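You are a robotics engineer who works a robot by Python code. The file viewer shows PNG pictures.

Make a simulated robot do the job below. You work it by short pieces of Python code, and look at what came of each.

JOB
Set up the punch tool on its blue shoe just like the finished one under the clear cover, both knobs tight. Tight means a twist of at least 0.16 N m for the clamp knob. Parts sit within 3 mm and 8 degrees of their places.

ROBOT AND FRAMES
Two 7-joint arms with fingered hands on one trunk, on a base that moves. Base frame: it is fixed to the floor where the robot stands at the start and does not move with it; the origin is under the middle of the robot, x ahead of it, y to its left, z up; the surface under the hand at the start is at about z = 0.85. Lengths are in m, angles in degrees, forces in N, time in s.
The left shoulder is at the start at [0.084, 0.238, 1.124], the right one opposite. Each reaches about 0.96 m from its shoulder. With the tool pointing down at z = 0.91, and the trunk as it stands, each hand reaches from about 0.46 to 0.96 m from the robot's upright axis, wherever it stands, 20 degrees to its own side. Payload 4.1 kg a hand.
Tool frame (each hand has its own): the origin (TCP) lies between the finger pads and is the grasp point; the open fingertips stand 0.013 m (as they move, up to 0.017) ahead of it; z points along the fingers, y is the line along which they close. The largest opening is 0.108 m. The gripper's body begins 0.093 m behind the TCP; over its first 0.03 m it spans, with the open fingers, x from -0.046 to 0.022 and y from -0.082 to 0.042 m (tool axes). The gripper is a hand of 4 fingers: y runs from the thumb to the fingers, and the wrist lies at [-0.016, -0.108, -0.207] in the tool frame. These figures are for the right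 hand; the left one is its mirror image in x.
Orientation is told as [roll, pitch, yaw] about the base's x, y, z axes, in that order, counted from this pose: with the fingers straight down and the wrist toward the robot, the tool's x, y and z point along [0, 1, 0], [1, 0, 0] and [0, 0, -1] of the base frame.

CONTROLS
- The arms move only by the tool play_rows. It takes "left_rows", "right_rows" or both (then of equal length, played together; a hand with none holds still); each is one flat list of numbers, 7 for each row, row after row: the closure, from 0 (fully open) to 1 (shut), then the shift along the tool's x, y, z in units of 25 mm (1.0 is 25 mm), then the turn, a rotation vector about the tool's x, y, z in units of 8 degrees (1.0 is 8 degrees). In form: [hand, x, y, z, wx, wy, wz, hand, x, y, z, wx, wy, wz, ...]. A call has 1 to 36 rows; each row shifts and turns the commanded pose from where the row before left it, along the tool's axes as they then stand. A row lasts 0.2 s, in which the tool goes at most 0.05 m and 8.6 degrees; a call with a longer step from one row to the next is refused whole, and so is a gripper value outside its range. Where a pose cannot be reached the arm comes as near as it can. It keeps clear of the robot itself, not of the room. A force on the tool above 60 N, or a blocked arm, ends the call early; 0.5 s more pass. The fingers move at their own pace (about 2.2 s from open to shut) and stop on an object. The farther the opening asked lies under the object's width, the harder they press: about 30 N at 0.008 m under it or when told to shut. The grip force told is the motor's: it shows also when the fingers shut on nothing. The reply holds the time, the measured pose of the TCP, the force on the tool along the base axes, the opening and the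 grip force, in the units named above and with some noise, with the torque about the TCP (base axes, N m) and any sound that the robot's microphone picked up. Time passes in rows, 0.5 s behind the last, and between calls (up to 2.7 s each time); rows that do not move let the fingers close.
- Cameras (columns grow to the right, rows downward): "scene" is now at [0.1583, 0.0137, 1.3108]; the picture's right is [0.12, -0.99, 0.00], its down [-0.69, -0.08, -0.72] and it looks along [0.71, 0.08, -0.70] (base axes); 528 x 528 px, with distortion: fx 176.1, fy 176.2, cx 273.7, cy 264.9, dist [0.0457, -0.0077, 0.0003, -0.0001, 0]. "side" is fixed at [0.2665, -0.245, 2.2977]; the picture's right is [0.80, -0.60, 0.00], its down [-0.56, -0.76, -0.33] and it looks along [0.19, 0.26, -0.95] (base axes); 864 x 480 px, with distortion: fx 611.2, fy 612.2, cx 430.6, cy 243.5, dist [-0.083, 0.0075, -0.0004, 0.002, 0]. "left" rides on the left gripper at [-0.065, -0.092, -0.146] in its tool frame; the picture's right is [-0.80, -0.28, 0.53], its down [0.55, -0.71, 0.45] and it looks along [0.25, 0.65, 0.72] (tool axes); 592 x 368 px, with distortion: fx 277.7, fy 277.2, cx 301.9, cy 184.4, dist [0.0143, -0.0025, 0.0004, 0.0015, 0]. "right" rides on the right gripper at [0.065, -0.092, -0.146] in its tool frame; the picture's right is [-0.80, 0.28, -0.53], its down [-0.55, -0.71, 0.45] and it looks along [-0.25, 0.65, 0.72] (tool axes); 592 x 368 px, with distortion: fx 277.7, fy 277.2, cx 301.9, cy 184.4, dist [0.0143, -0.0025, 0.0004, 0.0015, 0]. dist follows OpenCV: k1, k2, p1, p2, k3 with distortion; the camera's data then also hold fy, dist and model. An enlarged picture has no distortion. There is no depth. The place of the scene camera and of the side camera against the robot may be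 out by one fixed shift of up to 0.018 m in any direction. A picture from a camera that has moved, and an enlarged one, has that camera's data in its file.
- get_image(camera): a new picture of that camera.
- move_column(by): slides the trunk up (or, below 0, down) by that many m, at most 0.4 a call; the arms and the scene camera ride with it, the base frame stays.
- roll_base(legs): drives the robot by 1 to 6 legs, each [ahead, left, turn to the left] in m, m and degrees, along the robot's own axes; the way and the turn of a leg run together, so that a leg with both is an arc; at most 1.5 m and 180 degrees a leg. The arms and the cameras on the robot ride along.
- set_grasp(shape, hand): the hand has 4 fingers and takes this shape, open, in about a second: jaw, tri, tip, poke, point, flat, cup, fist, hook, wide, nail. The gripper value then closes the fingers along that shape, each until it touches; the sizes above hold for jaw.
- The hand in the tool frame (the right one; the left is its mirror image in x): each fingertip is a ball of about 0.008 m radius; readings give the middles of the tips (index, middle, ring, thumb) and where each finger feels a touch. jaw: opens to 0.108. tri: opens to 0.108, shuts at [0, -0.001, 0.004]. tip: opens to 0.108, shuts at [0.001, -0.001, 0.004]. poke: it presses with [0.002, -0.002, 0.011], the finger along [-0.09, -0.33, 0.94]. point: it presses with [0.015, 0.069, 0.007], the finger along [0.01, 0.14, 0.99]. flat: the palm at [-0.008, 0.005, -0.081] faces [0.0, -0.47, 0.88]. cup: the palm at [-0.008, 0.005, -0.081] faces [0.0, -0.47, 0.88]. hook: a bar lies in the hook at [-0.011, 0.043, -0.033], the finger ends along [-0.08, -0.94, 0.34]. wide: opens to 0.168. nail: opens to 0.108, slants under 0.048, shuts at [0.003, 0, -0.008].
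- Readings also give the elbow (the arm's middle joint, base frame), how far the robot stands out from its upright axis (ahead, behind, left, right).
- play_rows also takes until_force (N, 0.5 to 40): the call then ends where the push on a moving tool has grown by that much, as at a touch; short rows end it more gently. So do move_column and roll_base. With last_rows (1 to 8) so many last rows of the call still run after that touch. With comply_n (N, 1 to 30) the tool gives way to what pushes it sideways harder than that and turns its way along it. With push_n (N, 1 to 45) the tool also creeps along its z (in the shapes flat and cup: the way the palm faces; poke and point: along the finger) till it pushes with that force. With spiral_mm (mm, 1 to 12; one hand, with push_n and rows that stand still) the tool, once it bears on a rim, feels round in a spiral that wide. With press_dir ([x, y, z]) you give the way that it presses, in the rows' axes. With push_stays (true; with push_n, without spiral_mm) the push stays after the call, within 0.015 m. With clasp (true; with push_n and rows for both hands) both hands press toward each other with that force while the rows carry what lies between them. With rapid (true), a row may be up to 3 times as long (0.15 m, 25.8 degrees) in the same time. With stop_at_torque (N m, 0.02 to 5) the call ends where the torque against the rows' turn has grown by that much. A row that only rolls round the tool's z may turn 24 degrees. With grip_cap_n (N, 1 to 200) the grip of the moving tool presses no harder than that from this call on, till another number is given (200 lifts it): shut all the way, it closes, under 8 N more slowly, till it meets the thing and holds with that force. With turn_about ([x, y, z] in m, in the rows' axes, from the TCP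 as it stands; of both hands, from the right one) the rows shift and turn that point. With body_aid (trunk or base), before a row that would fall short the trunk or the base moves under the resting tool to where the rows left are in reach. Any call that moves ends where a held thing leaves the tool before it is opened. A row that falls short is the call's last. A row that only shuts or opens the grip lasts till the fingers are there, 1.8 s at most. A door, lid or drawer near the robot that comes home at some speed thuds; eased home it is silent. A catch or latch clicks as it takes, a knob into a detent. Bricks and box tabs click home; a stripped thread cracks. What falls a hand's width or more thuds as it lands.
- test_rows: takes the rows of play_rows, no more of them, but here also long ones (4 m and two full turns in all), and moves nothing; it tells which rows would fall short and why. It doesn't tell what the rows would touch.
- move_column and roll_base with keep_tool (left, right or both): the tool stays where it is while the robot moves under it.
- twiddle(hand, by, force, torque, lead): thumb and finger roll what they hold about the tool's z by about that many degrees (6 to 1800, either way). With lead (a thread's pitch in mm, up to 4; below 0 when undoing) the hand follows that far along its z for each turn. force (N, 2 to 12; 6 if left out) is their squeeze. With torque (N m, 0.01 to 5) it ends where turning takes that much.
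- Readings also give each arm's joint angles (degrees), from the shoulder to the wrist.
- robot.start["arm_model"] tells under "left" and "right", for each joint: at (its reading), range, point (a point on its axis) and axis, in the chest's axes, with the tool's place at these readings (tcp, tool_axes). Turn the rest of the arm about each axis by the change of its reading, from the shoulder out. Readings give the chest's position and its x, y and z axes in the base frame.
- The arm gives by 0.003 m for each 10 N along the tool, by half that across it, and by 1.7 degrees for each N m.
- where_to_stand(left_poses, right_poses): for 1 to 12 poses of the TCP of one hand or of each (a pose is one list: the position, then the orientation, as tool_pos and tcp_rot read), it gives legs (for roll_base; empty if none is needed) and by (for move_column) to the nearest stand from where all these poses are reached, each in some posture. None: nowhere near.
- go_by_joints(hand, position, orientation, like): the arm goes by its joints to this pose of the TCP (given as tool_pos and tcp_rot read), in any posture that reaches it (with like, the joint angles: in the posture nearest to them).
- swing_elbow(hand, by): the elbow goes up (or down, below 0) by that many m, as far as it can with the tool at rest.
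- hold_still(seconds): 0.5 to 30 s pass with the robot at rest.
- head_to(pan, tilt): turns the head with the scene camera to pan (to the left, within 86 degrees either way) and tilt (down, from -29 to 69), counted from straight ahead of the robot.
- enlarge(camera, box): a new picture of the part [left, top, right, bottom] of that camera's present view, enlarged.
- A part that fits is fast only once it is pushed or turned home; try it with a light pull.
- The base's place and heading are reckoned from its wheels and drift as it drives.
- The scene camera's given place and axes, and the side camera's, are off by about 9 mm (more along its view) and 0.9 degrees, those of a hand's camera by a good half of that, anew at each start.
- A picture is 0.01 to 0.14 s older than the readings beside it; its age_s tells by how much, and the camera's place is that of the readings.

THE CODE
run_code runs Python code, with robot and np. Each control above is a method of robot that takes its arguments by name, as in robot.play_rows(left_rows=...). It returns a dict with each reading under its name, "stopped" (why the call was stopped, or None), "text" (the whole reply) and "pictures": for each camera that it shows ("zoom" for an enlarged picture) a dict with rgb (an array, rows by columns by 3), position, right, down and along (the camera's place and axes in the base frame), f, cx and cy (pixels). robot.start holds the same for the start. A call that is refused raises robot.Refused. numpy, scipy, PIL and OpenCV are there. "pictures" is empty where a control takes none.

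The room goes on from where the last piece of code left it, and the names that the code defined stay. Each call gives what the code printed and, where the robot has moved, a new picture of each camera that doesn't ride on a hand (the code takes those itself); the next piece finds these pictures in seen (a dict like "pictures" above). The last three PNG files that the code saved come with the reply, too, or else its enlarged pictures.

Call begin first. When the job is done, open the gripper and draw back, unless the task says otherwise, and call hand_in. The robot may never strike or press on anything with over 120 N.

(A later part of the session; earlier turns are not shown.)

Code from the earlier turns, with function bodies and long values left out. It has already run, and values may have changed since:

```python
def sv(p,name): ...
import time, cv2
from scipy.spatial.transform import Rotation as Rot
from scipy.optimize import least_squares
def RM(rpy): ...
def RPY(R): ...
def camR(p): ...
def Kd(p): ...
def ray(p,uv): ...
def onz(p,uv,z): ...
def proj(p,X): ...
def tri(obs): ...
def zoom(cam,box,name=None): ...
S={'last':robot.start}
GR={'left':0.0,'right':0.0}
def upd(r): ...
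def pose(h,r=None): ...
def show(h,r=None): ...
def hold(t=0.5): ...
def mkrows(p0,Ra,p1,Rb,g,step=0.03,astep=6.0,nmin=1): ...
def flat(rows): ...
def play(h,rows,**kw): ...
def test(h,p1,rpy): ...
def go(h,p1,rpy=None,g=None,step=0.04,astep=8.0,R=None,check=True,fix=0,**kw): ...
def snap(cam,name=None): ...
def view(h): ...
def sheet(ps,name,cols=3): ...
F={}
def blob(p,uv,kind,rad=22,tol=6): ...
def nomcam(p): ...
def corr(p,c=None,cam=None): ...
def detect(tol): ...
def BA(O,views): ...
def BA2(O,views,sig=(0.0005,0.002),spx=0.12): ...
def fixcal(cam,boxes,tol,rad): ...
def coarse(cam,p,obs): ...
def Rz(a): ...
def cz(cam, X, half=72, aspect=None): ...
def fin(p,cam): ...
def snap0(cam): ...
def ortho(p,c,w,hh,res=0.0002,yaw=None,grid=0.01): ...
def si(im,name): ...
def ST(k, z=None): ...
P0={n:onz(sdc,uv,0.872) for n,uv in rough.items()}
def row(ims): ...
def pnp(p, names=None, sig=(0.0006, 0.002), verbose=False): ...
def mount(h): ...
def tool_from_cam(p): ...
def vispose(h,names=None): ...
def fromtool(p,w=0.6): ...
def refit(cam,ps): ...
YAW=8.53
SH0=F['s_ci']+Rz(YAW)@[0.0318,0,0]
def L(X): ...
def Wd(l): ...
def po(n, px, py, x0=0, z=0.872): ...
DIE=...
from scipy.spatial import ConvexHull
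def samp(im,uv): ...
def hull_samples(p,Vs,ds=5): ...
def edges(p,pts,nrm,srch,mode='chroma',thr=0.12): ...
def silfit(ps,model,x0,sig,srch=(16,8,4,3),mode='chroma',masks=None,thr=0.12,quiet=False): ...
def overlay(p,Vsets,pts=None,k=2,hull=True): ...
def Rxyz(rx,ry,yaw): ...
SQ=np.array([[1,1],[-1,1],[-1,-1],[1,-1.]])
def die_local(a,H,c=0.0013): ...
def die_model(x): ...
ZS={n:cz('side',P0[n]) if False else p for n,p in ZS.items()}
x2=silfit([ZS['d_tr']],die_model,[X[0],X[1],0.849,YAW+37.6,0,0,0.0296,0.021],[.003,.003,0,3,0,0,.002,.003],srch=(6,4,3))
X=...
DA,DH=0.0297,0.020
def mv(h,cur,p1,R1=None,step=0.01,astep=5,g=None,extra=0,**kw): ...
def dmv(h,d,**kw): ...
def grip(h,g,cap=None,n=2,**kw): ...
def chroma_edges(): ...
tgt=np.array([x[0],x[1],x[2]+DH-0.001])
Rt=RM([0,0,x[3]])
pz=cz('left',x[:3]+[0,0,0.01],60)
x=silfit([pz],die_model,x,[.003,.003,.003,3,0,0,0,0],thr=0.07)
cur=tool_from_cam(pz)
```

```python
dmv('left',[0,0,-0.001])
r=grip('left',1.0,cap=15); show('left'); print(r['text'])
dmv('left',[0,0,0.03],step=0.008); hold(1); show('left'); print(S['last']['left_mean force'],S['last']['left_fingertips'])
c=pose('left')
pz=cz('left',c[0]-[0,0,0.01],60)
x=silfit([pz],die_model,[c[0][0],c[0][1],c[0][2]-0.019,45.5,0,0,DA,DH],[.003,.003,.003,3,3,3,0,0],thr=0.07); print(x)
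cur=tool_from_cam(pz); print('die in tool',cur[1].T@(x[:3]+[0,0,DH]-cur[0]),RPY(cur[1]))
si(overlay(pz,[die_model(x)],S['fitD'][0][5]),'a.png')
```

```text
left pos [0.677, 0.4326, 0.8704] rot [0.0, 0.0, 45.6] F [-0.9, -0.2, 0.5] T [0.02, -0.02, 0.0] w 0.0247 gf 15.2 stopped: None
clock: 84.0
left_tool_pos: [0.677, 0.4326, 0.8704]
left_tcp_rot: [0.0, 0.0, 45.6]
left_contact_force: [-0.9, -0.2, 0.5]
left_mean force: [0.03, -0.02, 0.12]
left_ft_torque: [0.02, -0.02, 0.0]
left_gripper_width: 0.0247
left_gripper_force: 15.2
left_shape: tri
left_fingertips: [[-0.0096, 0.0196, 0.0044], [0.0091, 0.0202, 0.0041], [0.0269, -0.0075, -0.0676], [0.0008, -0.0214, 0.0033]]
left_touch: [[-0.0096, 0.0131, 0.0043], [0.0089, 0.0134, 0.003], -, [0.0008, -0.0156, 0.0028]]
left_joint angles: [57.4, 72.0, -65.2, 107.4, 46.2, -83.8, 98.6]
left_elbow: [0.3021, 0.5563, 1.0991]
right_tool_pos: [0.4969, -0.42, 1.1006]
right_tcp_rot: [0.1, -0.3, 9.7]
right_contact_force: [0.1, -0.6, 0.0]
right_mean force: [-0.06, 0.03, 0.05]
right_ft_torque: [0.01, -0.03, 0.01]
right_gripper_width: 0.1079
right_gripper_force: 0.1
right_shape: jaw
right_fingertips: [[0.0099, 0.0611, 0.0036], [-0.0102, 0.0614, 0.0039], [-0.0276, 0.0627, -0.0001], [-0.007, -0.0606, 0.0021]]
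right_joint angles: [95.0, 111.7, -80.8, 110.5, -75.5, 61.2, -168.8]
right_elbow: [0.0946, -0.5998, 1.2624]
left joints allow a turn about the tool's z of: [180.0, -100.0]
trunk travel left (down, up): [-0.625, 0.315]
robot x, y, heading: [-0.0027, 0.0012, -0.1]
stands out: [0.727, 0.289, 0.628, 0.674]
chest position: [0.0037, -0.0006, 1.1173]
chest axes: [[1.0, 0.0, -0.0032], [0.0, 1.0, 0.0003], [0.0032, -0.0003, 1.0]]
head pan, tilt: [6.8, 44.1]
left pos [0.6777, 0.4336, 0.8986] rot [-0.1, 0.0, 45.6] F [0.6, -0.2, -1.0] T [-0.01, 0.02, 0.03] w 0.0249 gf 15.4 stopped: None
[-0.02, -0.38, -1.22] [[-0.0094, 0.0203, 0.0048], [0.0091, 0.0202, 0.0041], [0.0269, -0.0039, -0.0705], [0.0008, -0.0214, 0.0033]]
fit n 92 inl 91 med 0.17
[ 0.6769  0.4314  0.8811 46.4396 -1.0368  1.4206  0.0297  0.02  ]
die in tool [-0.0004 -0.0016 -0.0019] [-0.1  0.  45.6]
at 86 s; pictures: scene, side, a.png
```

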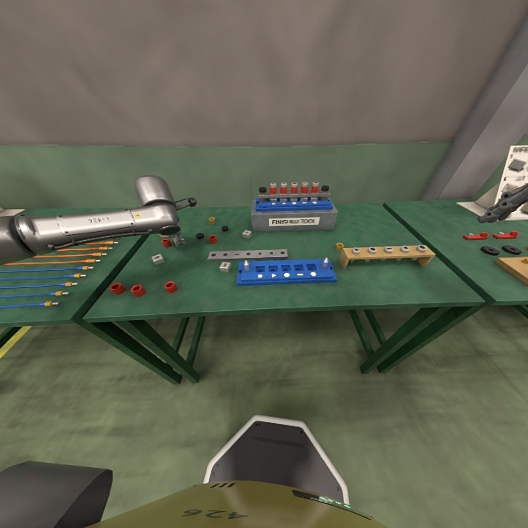

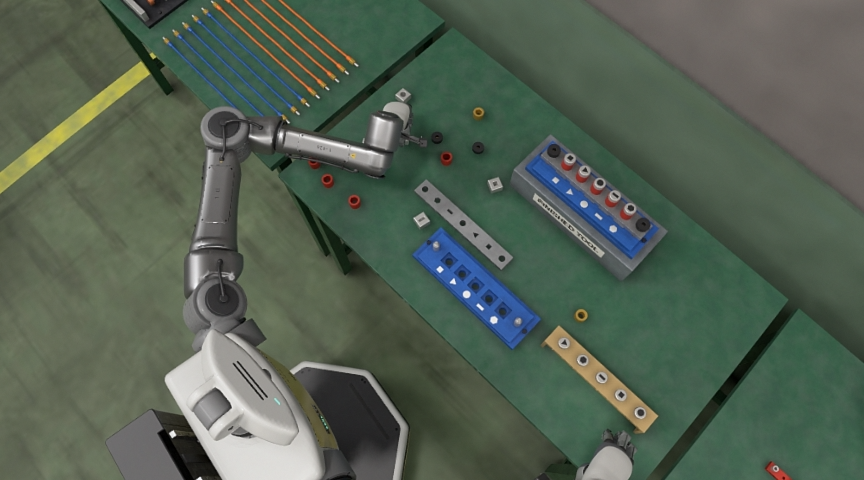

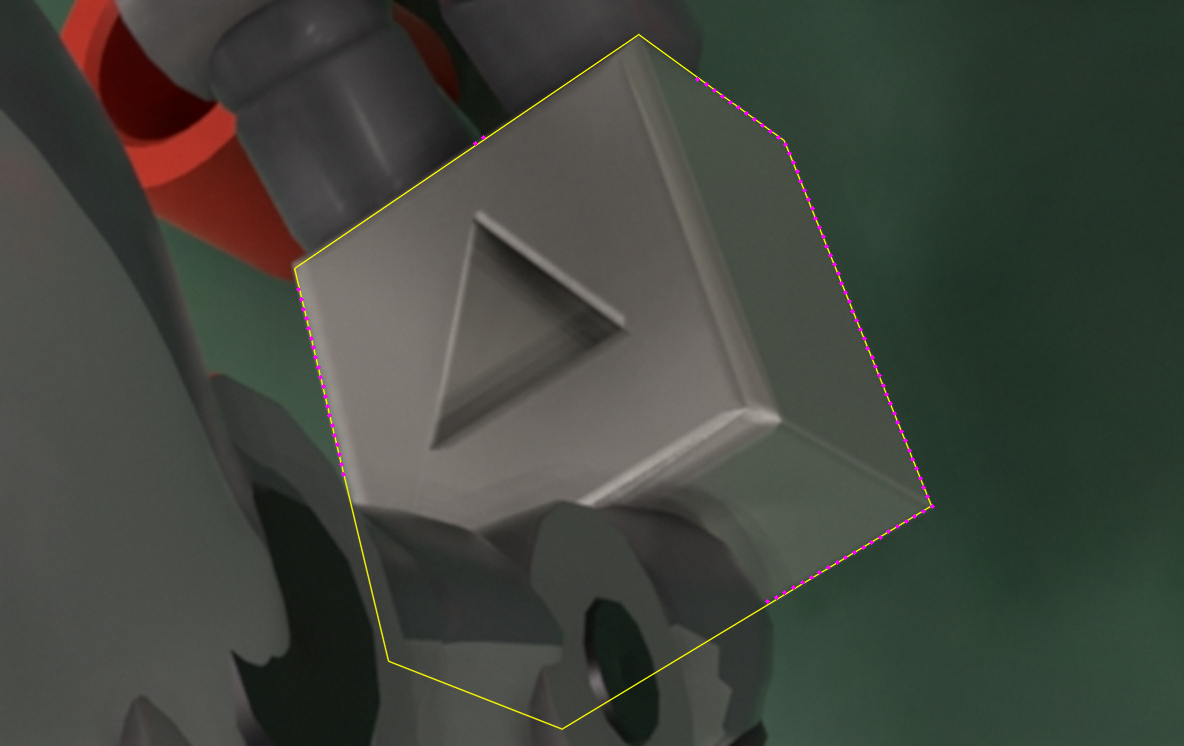

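```python
ZSH=SH0[2]; print(SH0)
go('left',[0.677,0.42,0.97],[0,0,45.6])
T=ST(-1)
go('left',[T[0],T[1],0.97],[0,0,YAW-90-0.8],astep=6)
go('left',[T[0],T[1],ZSH+0.019+0.014],[0,0,YAW-90-0.8],step=0.015); hold(); show('left')
def refined(cam,X,half,names=None,verbose=False):
    # zoom picture whose camera pose is refined on the fixed symbols
    if cam in('left','right'):
        base=snap0(cam); q,c,n=pnp(base,names,sig=(0.0007,0.0008),verbose=verbose)
    elif cam=='scene':
        base=fin(zoom('scene',[205,185,345,300]),'scene'); q,c,n=pnp(base,names,sig=(0.002,0.002),verbose=verbose)
    else:
        return cz(cam,X,half)
    p=cz(cam,X,half); p=dict(p)
    for k in('position','right','down','along'): p[k]=q[k]
    return p
ALL=list(F)
c=pose('left'); Xd=c[0]-[0,0,0.009]
pl=refined('left',Xd,64,ALL,True); pc=refined('scene',Xd,44,ALL,True)
x0=[c[0][0],c[0][1],c[0][2]-0.019,YAW,0,0,DA,DH]
xl=silfit([pl],die_model,x0,[.003,.003,.003,3,2,2,0,0],thr=0.07); print(xl,L(xl[:3]))
x=silfit([pl,pc],die_model,xl,[.003,.003,.003,3,2,2,.001,.001],thr=0.07,srch=(8,4,3)); print(x,L(x[:3]),L(T))
si(overlay(pl,[die_model(x)],S['fitD'][0][5]),'a.png'); si(overlay(pc,[die_model(x)],S['fitD'][1][5]),'b.png'); snap('left','c.png')
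```

```text
[0.5865 0.0134 0.8756]
left pos [0.5794, 0.0561, 0.9067] rot [0.1, 0.4, -82.4] F [0.2, -0.2, -1.2] T [-0.01, 0.0, -0.03] w 0.0243 gf 15.4 stopped: None
5 [-0.4058  0.3649 -0.6907  0.3493  0.1071  0.438 ] 0.05432104473428012
14 [-0.2196 -0.1488 -0.2201 -0.2542  0.4705  0.2308] 0.33517435503033255
fit n 100 inl 99 med 0.21
[ 0.5789  0.0584  0.8897  8.0026  1.4466 -0.0348  0.0297  0.02  ] [-0.0009  0.0456  0.8897]
fit n 133 inl 129 med 0.19
[0.58   0.0572 0.8873 7.7241 0.7133 0.2661 0.03   0.0205] [0.     0.0442 0.8873] [-0.      0.0437  0.8756]
at 95 s; pictures: scene, side, a.png, b.png, c.png
```

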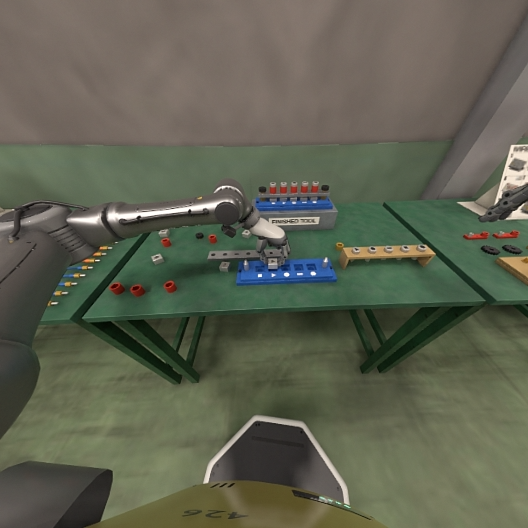

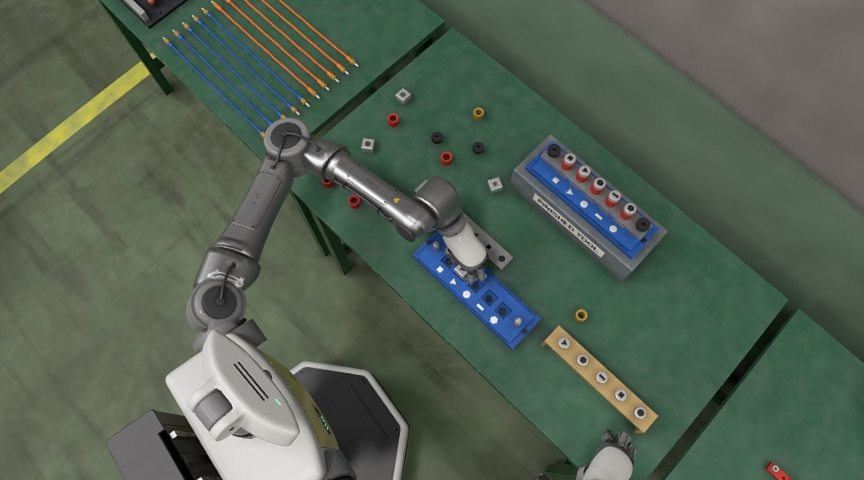

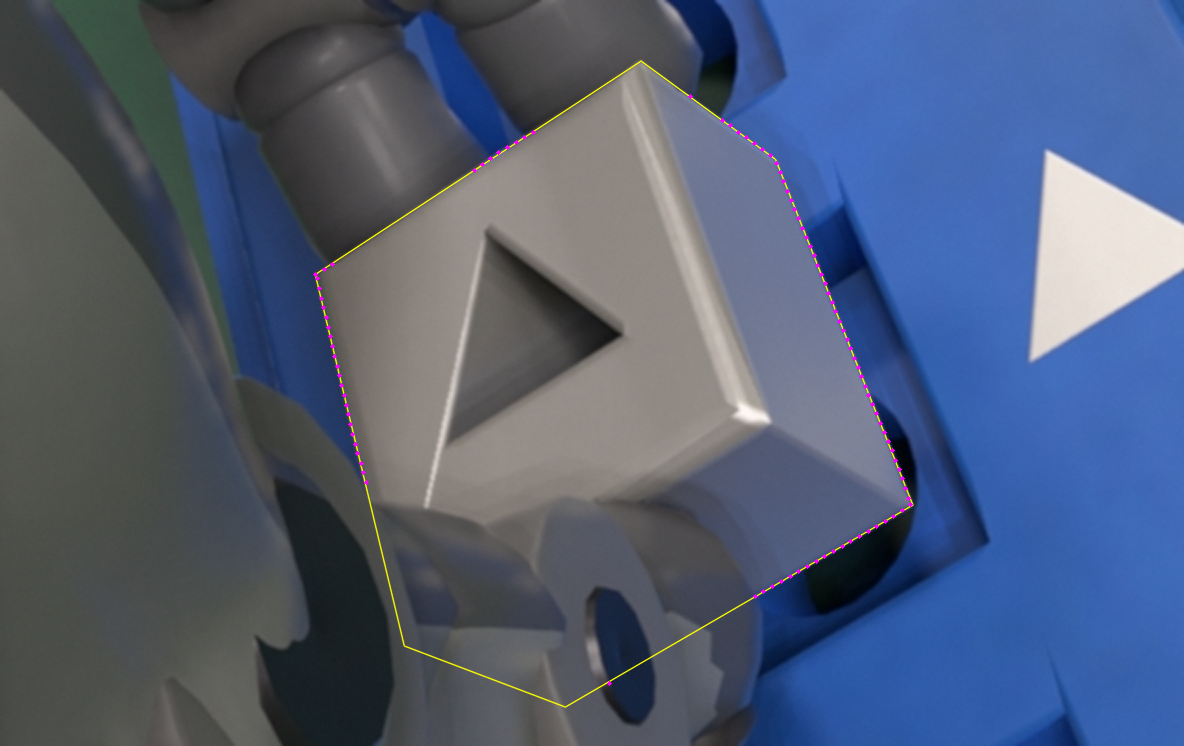

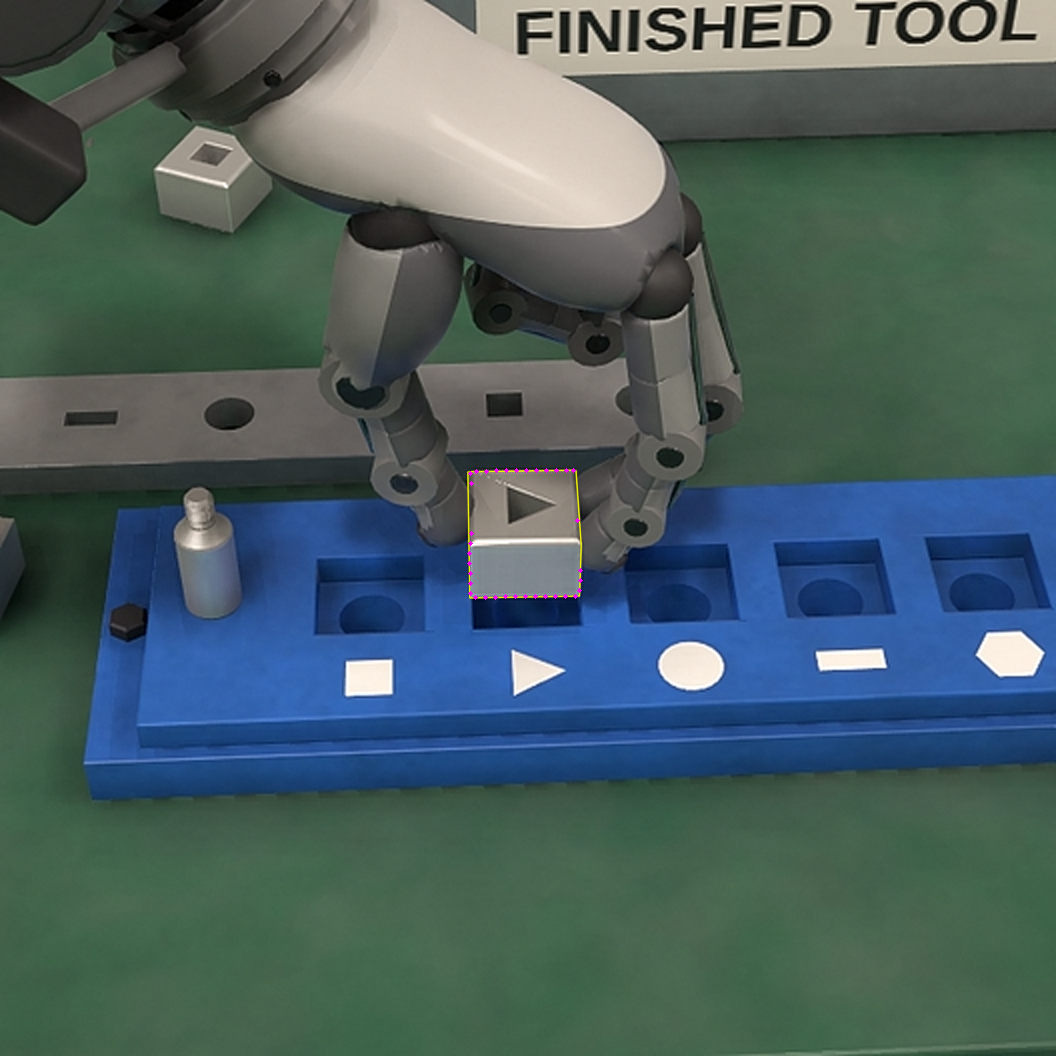

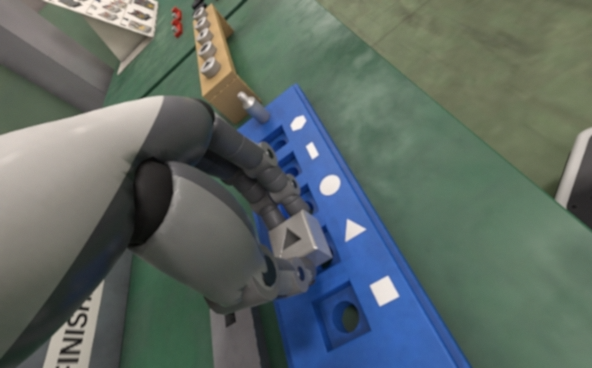

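```python
DA,DH=0.0300,0.0205
pp=refined('left',ST(-2),75,ALL)
si(np.hstack([ortho(pp,ST(-2),0.05,0.05,res=0.0001,grid=0.005),ortho(pc,ST(-2),0.05,0.05,res=0.0001,grid=0.005),ortho(pc,ST(1),0.05,0.05,res=0.0001,grid=0.005)]),'a.png')
```

```text
at 95 s; pictures: a.png
```

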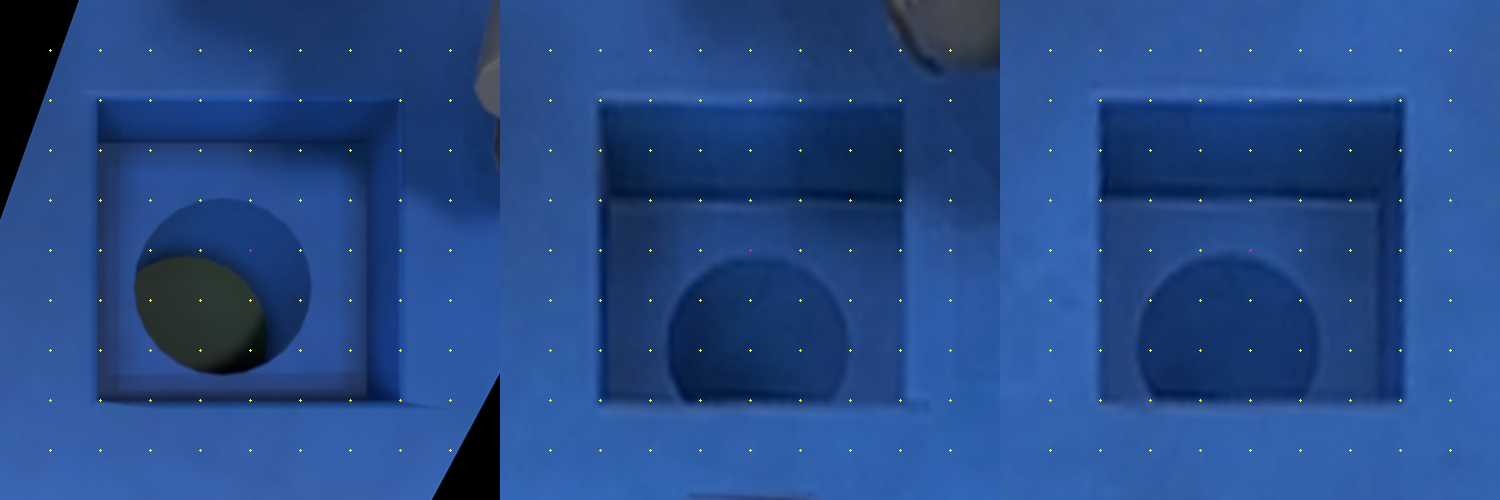

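```python
def meas_die(h,guess,cams=('scene',),tilt=2.0,save=True,names=None):
    names=names or ALL
    Xd=np.array(guess[:3])+[0,0,0.01]
    ps=[refined(h,Xd,64,names)]+[refined(c,Xd,44 if c=='scene' else 72,names) for c in cams]
    g=np.array(guess,float); g[4:6]=0; g[6:8]=DA,DH
    x=silfit(ps[:1],die_model,g,[.002,.002,.002,2,1,1,0,0],thr=0.07,srch=(20,12,6,4),quiet=True)
    x[4:6]=0
    x=silfit(ps,die_model,x,[.003,.003,.003,3,tilt,tilt,0,0],thr=0.07,srch=(8,4,3))
    if save:
        for p,D,nm in zip(ps,S['fitD'],'abc'): si(overlay(p,[die_model(x)],D[5]),nm+'.png')
    return x,tool_from_cam(ps[0])
def servo_to(h,cur,Xp,Rp,Xt,Rt,gain_t=1.0,**kw):
    # move so that the part pose (Xp,Rp) goes to (Xt,Rt)
    rv=Rot.from_matrix(Rt@Rp.T).as_rotvec(); rv[:2]*=gain_t
    dR=Rot.from_rotvec(rv).as_matrix()
    return mv(h,cur,Xt+dR@(cur[0]-Xp),dR@cur[1],**kw)
def rep(x,T): print('err mm',(Rz(YAW).T@(x[:3]-T)*1000).round(2),'yaw',round(x[3]-YAW,2),'tilt',x[4:6].round(2))
cur=tool_from_cam(pl); Tt=ST(-1,ZSH+0.002)
for it in range(3):
    servo_to('left',cur,x[:3],Rxyz(x[4],x[5],x[3]),Tt,Rz(YAW),gain_t=0.6 if it==0 else 0.3,step=0.004,extra=1)
    x,cur=meas_die('left',[*Tt,YAW,0,0,DA,DH]); rep(x,Tt); show('left')
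    if np.abs((x[:2]-Tt[:2])).max()<0.0002 and abs(x[3]-YAW)<0.3: break
```

```text
fit n 142 inl 135 med 0.12
err mm [-0.13  0.92  0.65] yaw -0.5 tilt [0.68 0.74]
left pos [0.5793, 0.0569, 0.8989] rot [0.0, -0.1, -81.9] F [-0.4, -0.3, -0.7] T [0.0, 0.03, -0.01] w 0.0245 gf 14.9 stopped: None
fit n 140 inl 134 med 0.11
err mm [-0.08 -0.62  0.25] yaw -0.23 tilt [0.17 0.59]
left pos [0.5798, 0.0552, 0.8972] rot [0.5, -0.4, -81.4] F [-0.5, -0.3, -2.5] T [-0.01, -0.04, 0.0] w 0.0244 gf 14.8 stopped: None
fit n 144 inl 130 med 0.16
err mm [ 0.53  0.29 -0.46] yaw -0.05 tilt [0.2 0.4]
left pos [0.5806, 0.0567, 0.8963] rot [0.9, -0.5, -81.1] F [-0.5, -0.9, -1.9] T [0.0, 0.02, -0.02] w 0.0244 gf 15.1 stopped: None
at 98 s; pictures: scene, side, a.png, b.png
```

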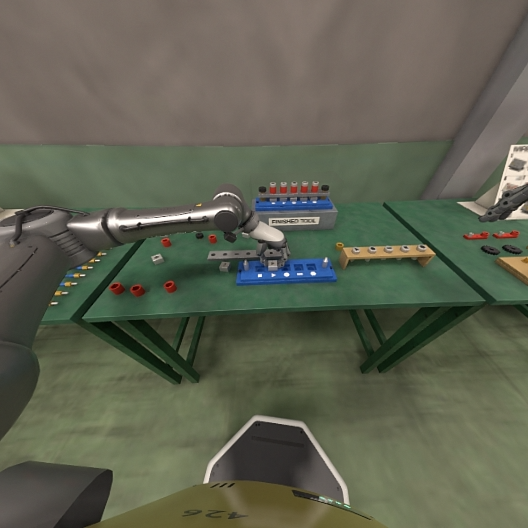

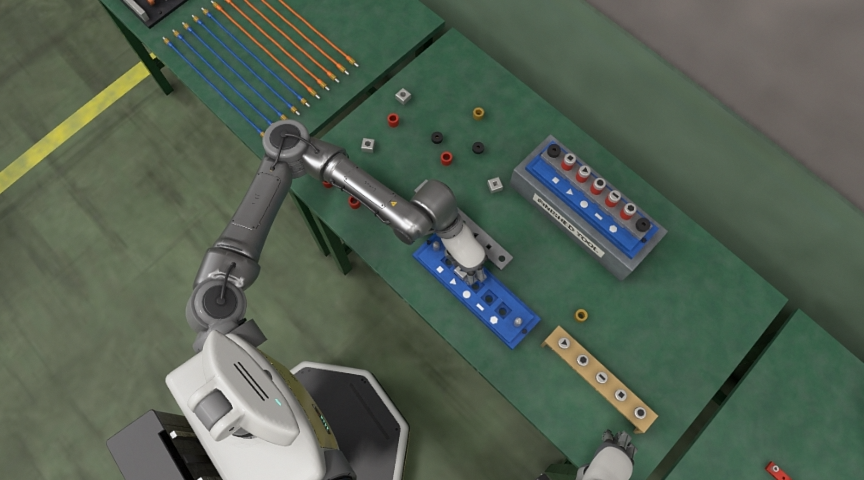

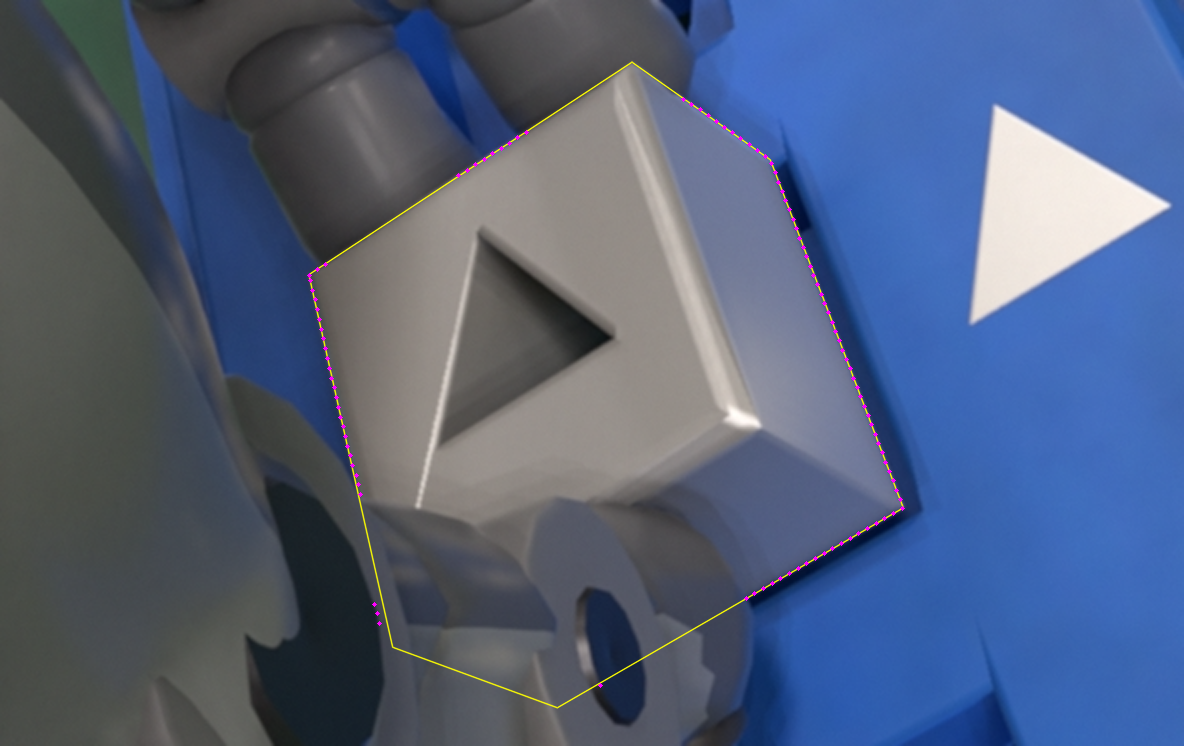

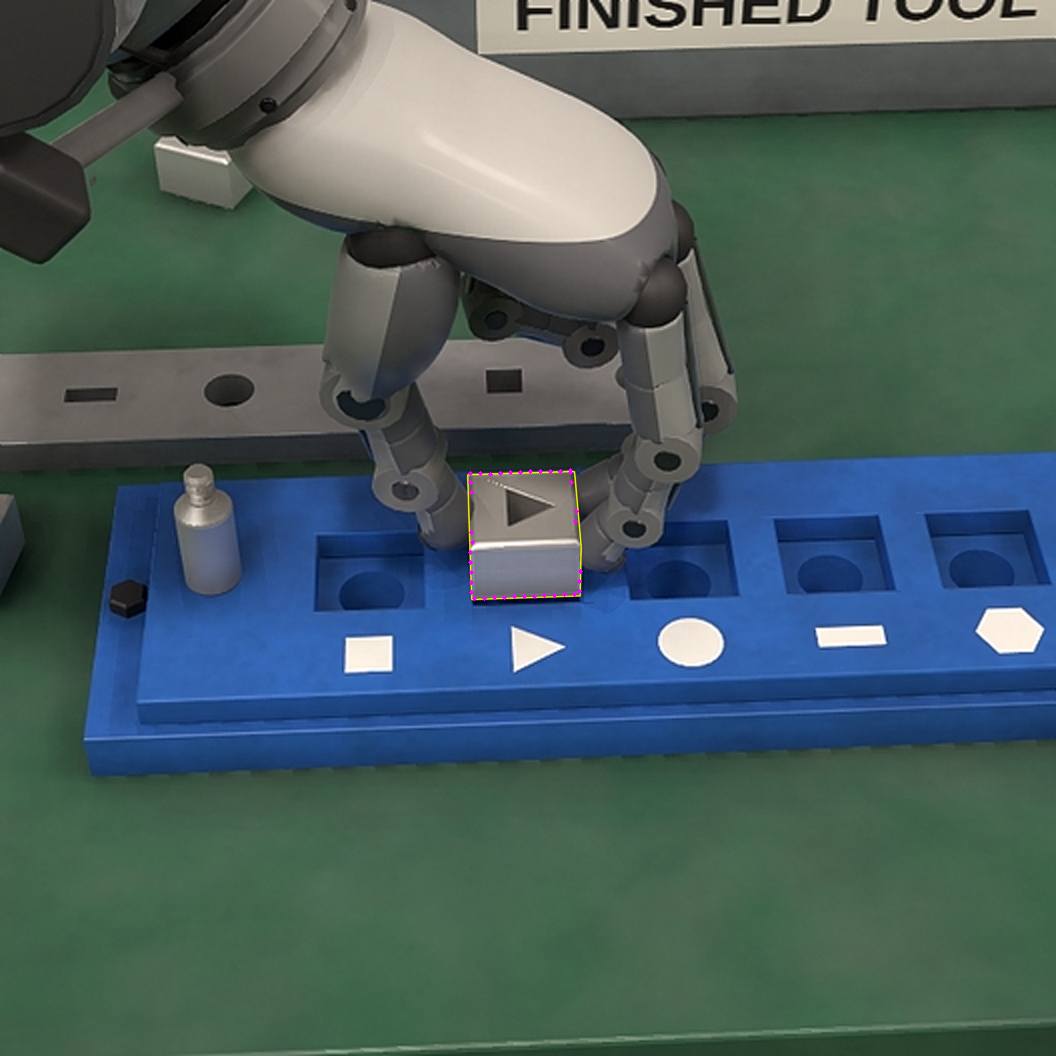

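```python
e=x[:3]-Tt
r=dmv('left',[-e[0]*0.6,-e[1]*0.6,0],step=0.001)
r=dmv('left',[0,0,-0.008],step=0.001,until_force=4); show('left')
c=pose('left')
x,cur=meas_die('left',[Tt[0],Tt[1],c[0][2]-0.0195,YAW,0,0,DA,DH]); rep(x,ST(-1))
```

```text
left pos [0.5799, 0.0569, 0.8903] rot [0.8, -0.5, -81.1] F [0.7, 0.0, -1.3] T [0.0, 0.02, -0.03] w 0.0245 gf 14.6 stopped: None
fit n 102 inl 78 med 0.26
err mm [  4.67  -6.57 -13.33] yaw -1.12 tilt [-2.29  3.26]
at 101 s; pictures: scene, side, a.png, b.png
```

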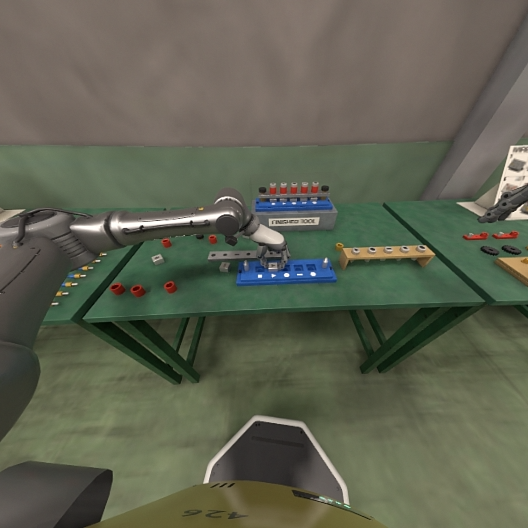

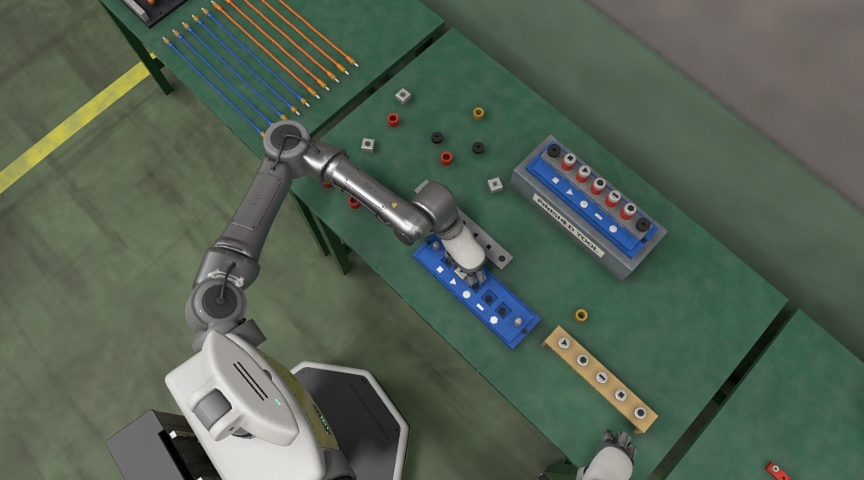

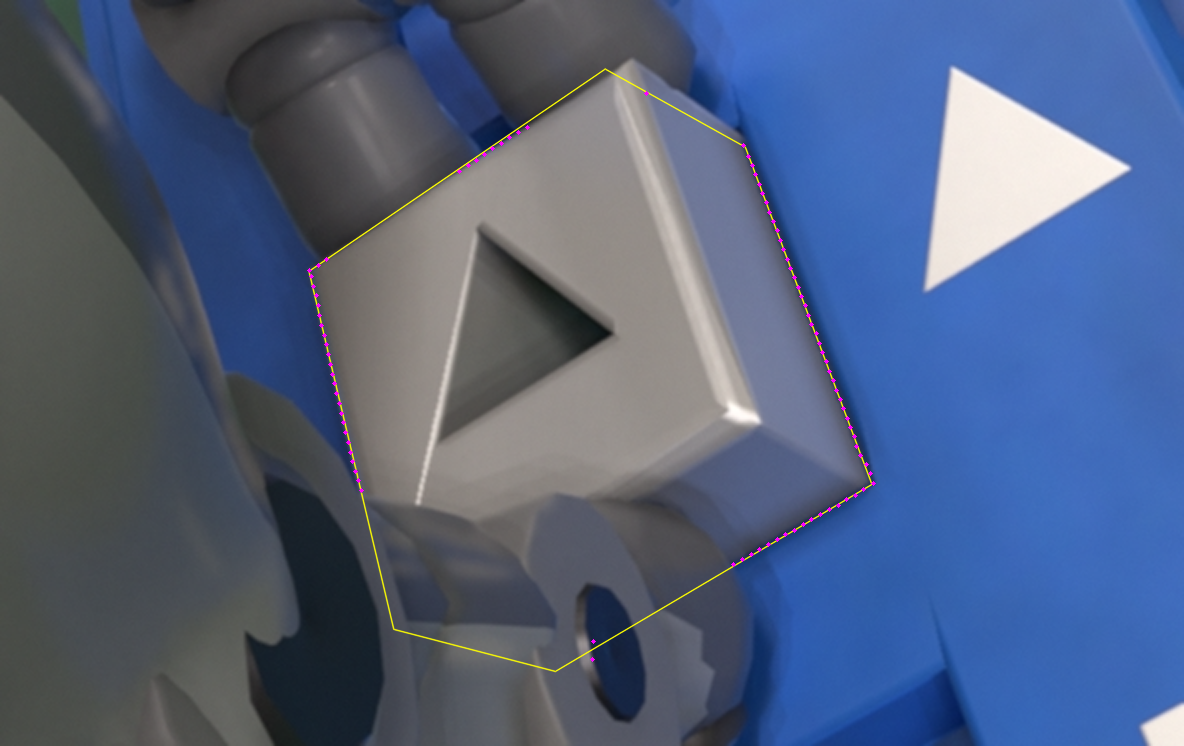

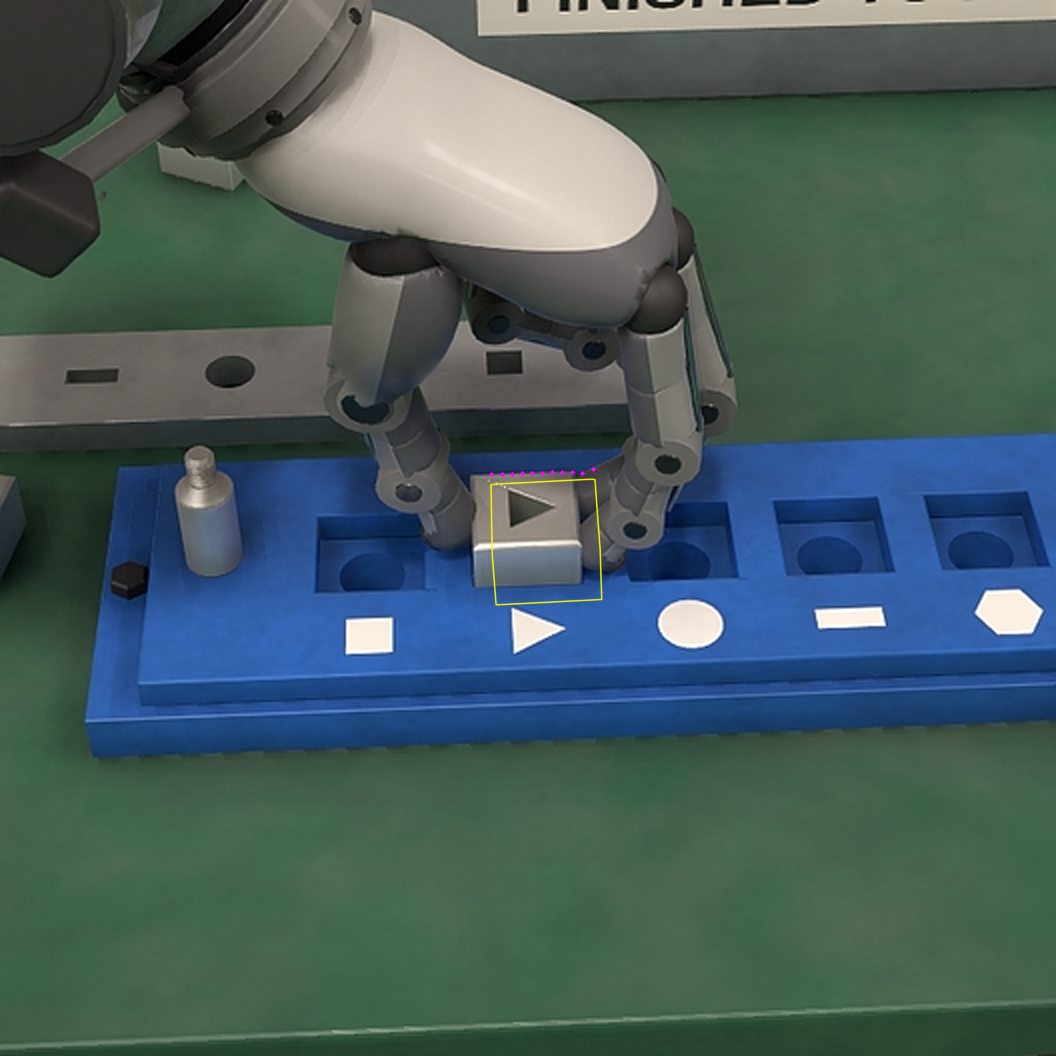

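```python
r=dmv('left',[0,0,-0.005],step=0.001,until_force=3); show('left')
r=grip('left',0.60,n=3); show('left')
dmv('left',[0,0,0.05],step=0.015)
p=cz('scene',ST(-1),44); si(cv2.resize(p['rgb'],None,fx=2,fy=2,interpolation=cv2.INTER_CUBIC),'a.png')
p=refined('left',ST(-1),64,ALL); si(overlay(p,[die_model([*ST(-1,ZSH),YAW,0,0,DA,DH-0.010])]),'b.png')
```

```text
left pos [0.5798, 0.0569, 0.8899] rot [0.9, -0.5, -81.1] F [0.7, 0.4, -0.6] T [-0.02, 0.01, -0.06] w 0.0243 gf 14.7 stopped: stopped in row 2 (left hand): the force on the tool changed by as much as was asked; the commanded pose now lies on the row's line, as far along as the tool got
left pos [0.5797, 0.0569, 0.8899] rot [0.9, -0.5, -81.1] F [0.8, 0.1, 0.9] T [-0.02, 0.0, 0.0] w 0.0427 gf 0.1 stopped: None
at 105 s; pictures: scene, side, a.png, b.png
```

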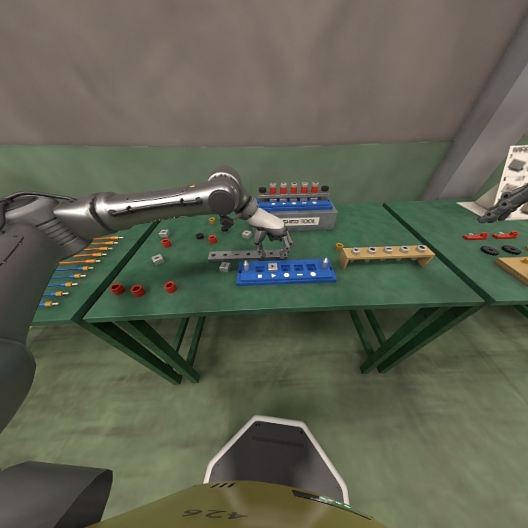

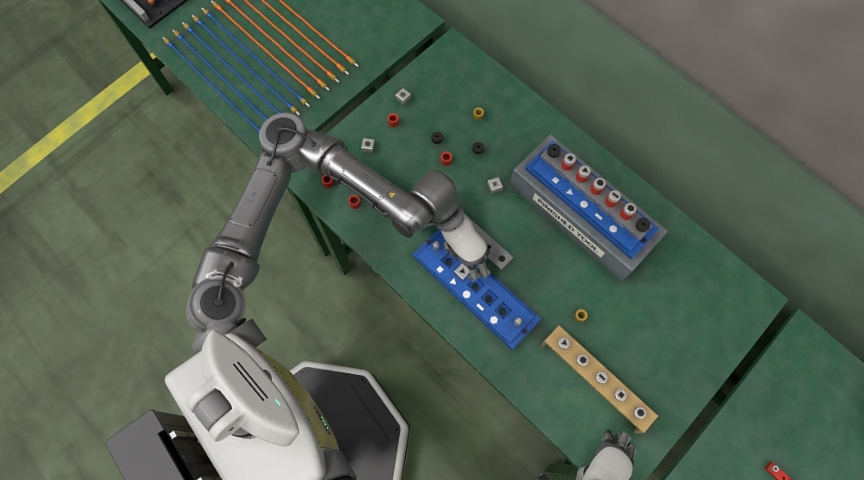

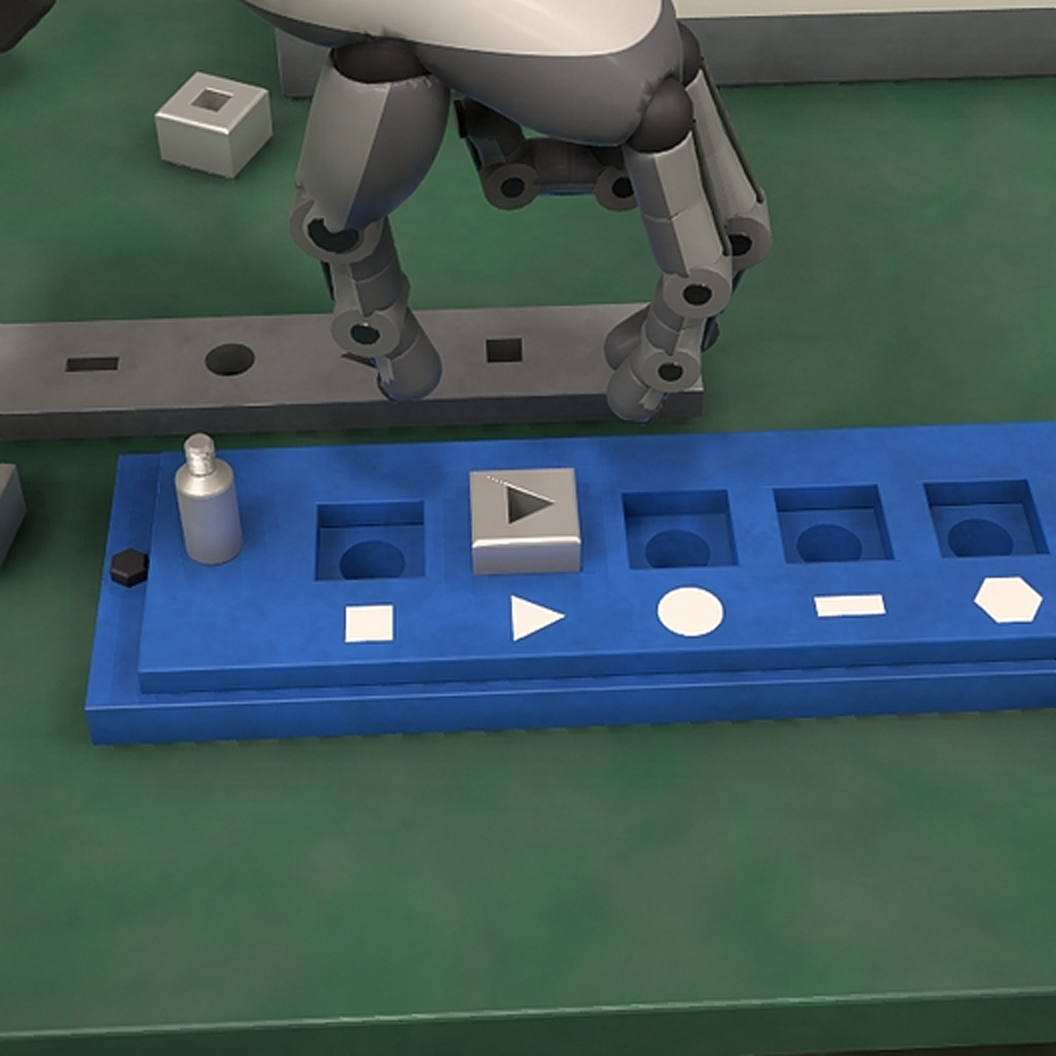

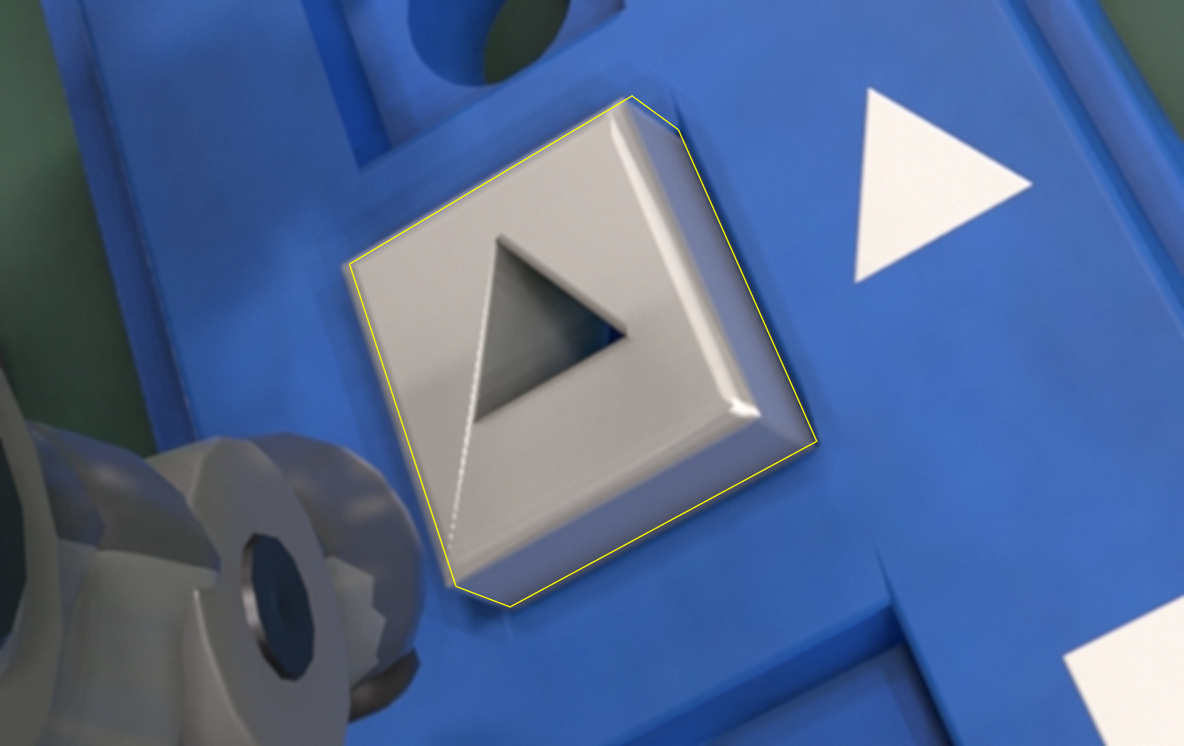

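```python
ZT=0.8495
DIEP={'sq':[0.7916,0.1937,-17.5],'ci':[0.759,0.5475,10.5],'sl':[0.5852,0.2267,-2.7],'hx':[0.5989,0.4814,43.9]}
def approach_die(n,dyaw,g=0.61,h='left',ztr=0.97):
    X=DIEP[n]; yaw=X[2]+dyaw
    c=pose(h); 
    if c[0][2]<ztr-0.005: go(h,[c[0][0],c[0][1],ztr],R=c[1])
    go(h,[X[0],X[1],ztr],[0,0,yaw],g=g,astep=7)
    go(h,[X[0],X[1],ZT+DH+0.022],[0,0,yaw],step=0.012,until_force=6); 
    x=np.array([X[0],X[1],ZT,X[2],0,0,DA,DH])
    for dz in [0.010,0.0]:
        p=cz(h,x[:3]+[0,0,0.01],64)
        x=silfit([p],die_model,x,[.003,.003,.001,3,0,0,0,0],thr=0.07,srch=(25,16,8,4,3)); cur=tool_from_cam(p); print(x[:4])
        r=mv(h,cur,x[:3]+[0,0,DH-0.001+dz],RM([0,0,x[3]+dyaw]),step=0.004,until_force=4)
        if r['stopped']: print(r['stopped']); break
    p=cz(h,x[:3]+[0,0,0.01],64)
    x=silfit([p],die_model,x,[.003,.003,.001,3,0,0,0,0],thr=0.07); cur=tool_from_cam(p)
    print('die top in tool',(cur[1].T@(x[:3]+[0,0,DH]-cur[0])*1000).round(1),'dyaw',RPY(cur[1])[2]-x[3]); show(h)
    si(overlay(p,[die_model(x)],S['fitD'][0][5]),'a.png'); return x
x=approach_die('sl',0); snap('left','b.png')
```

```text
fit n 144 inl 143 med 0.05
[ 0.585   0.2275  0.8499 -2.86  ]
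fit n 152 inl 151 med 0.07
[ 0.5848  0.2283  0.8499 -2.9332]
fit n 157 inl 156 med 0.08
die top in tool [-0.2 -0.3 -0.9] dyaw -0.04956673014990054
left pos [0.5848, 0.2286, 0.869] rot [-0.1, 0.5, -3.1] F [-0.7, 0.2, 0.4] T [-0.03, 0.05, 0.01] w 0.0435 gf 0.1 stopped: None
at 115 s; pictures: scene, side, a.png, b.png
```

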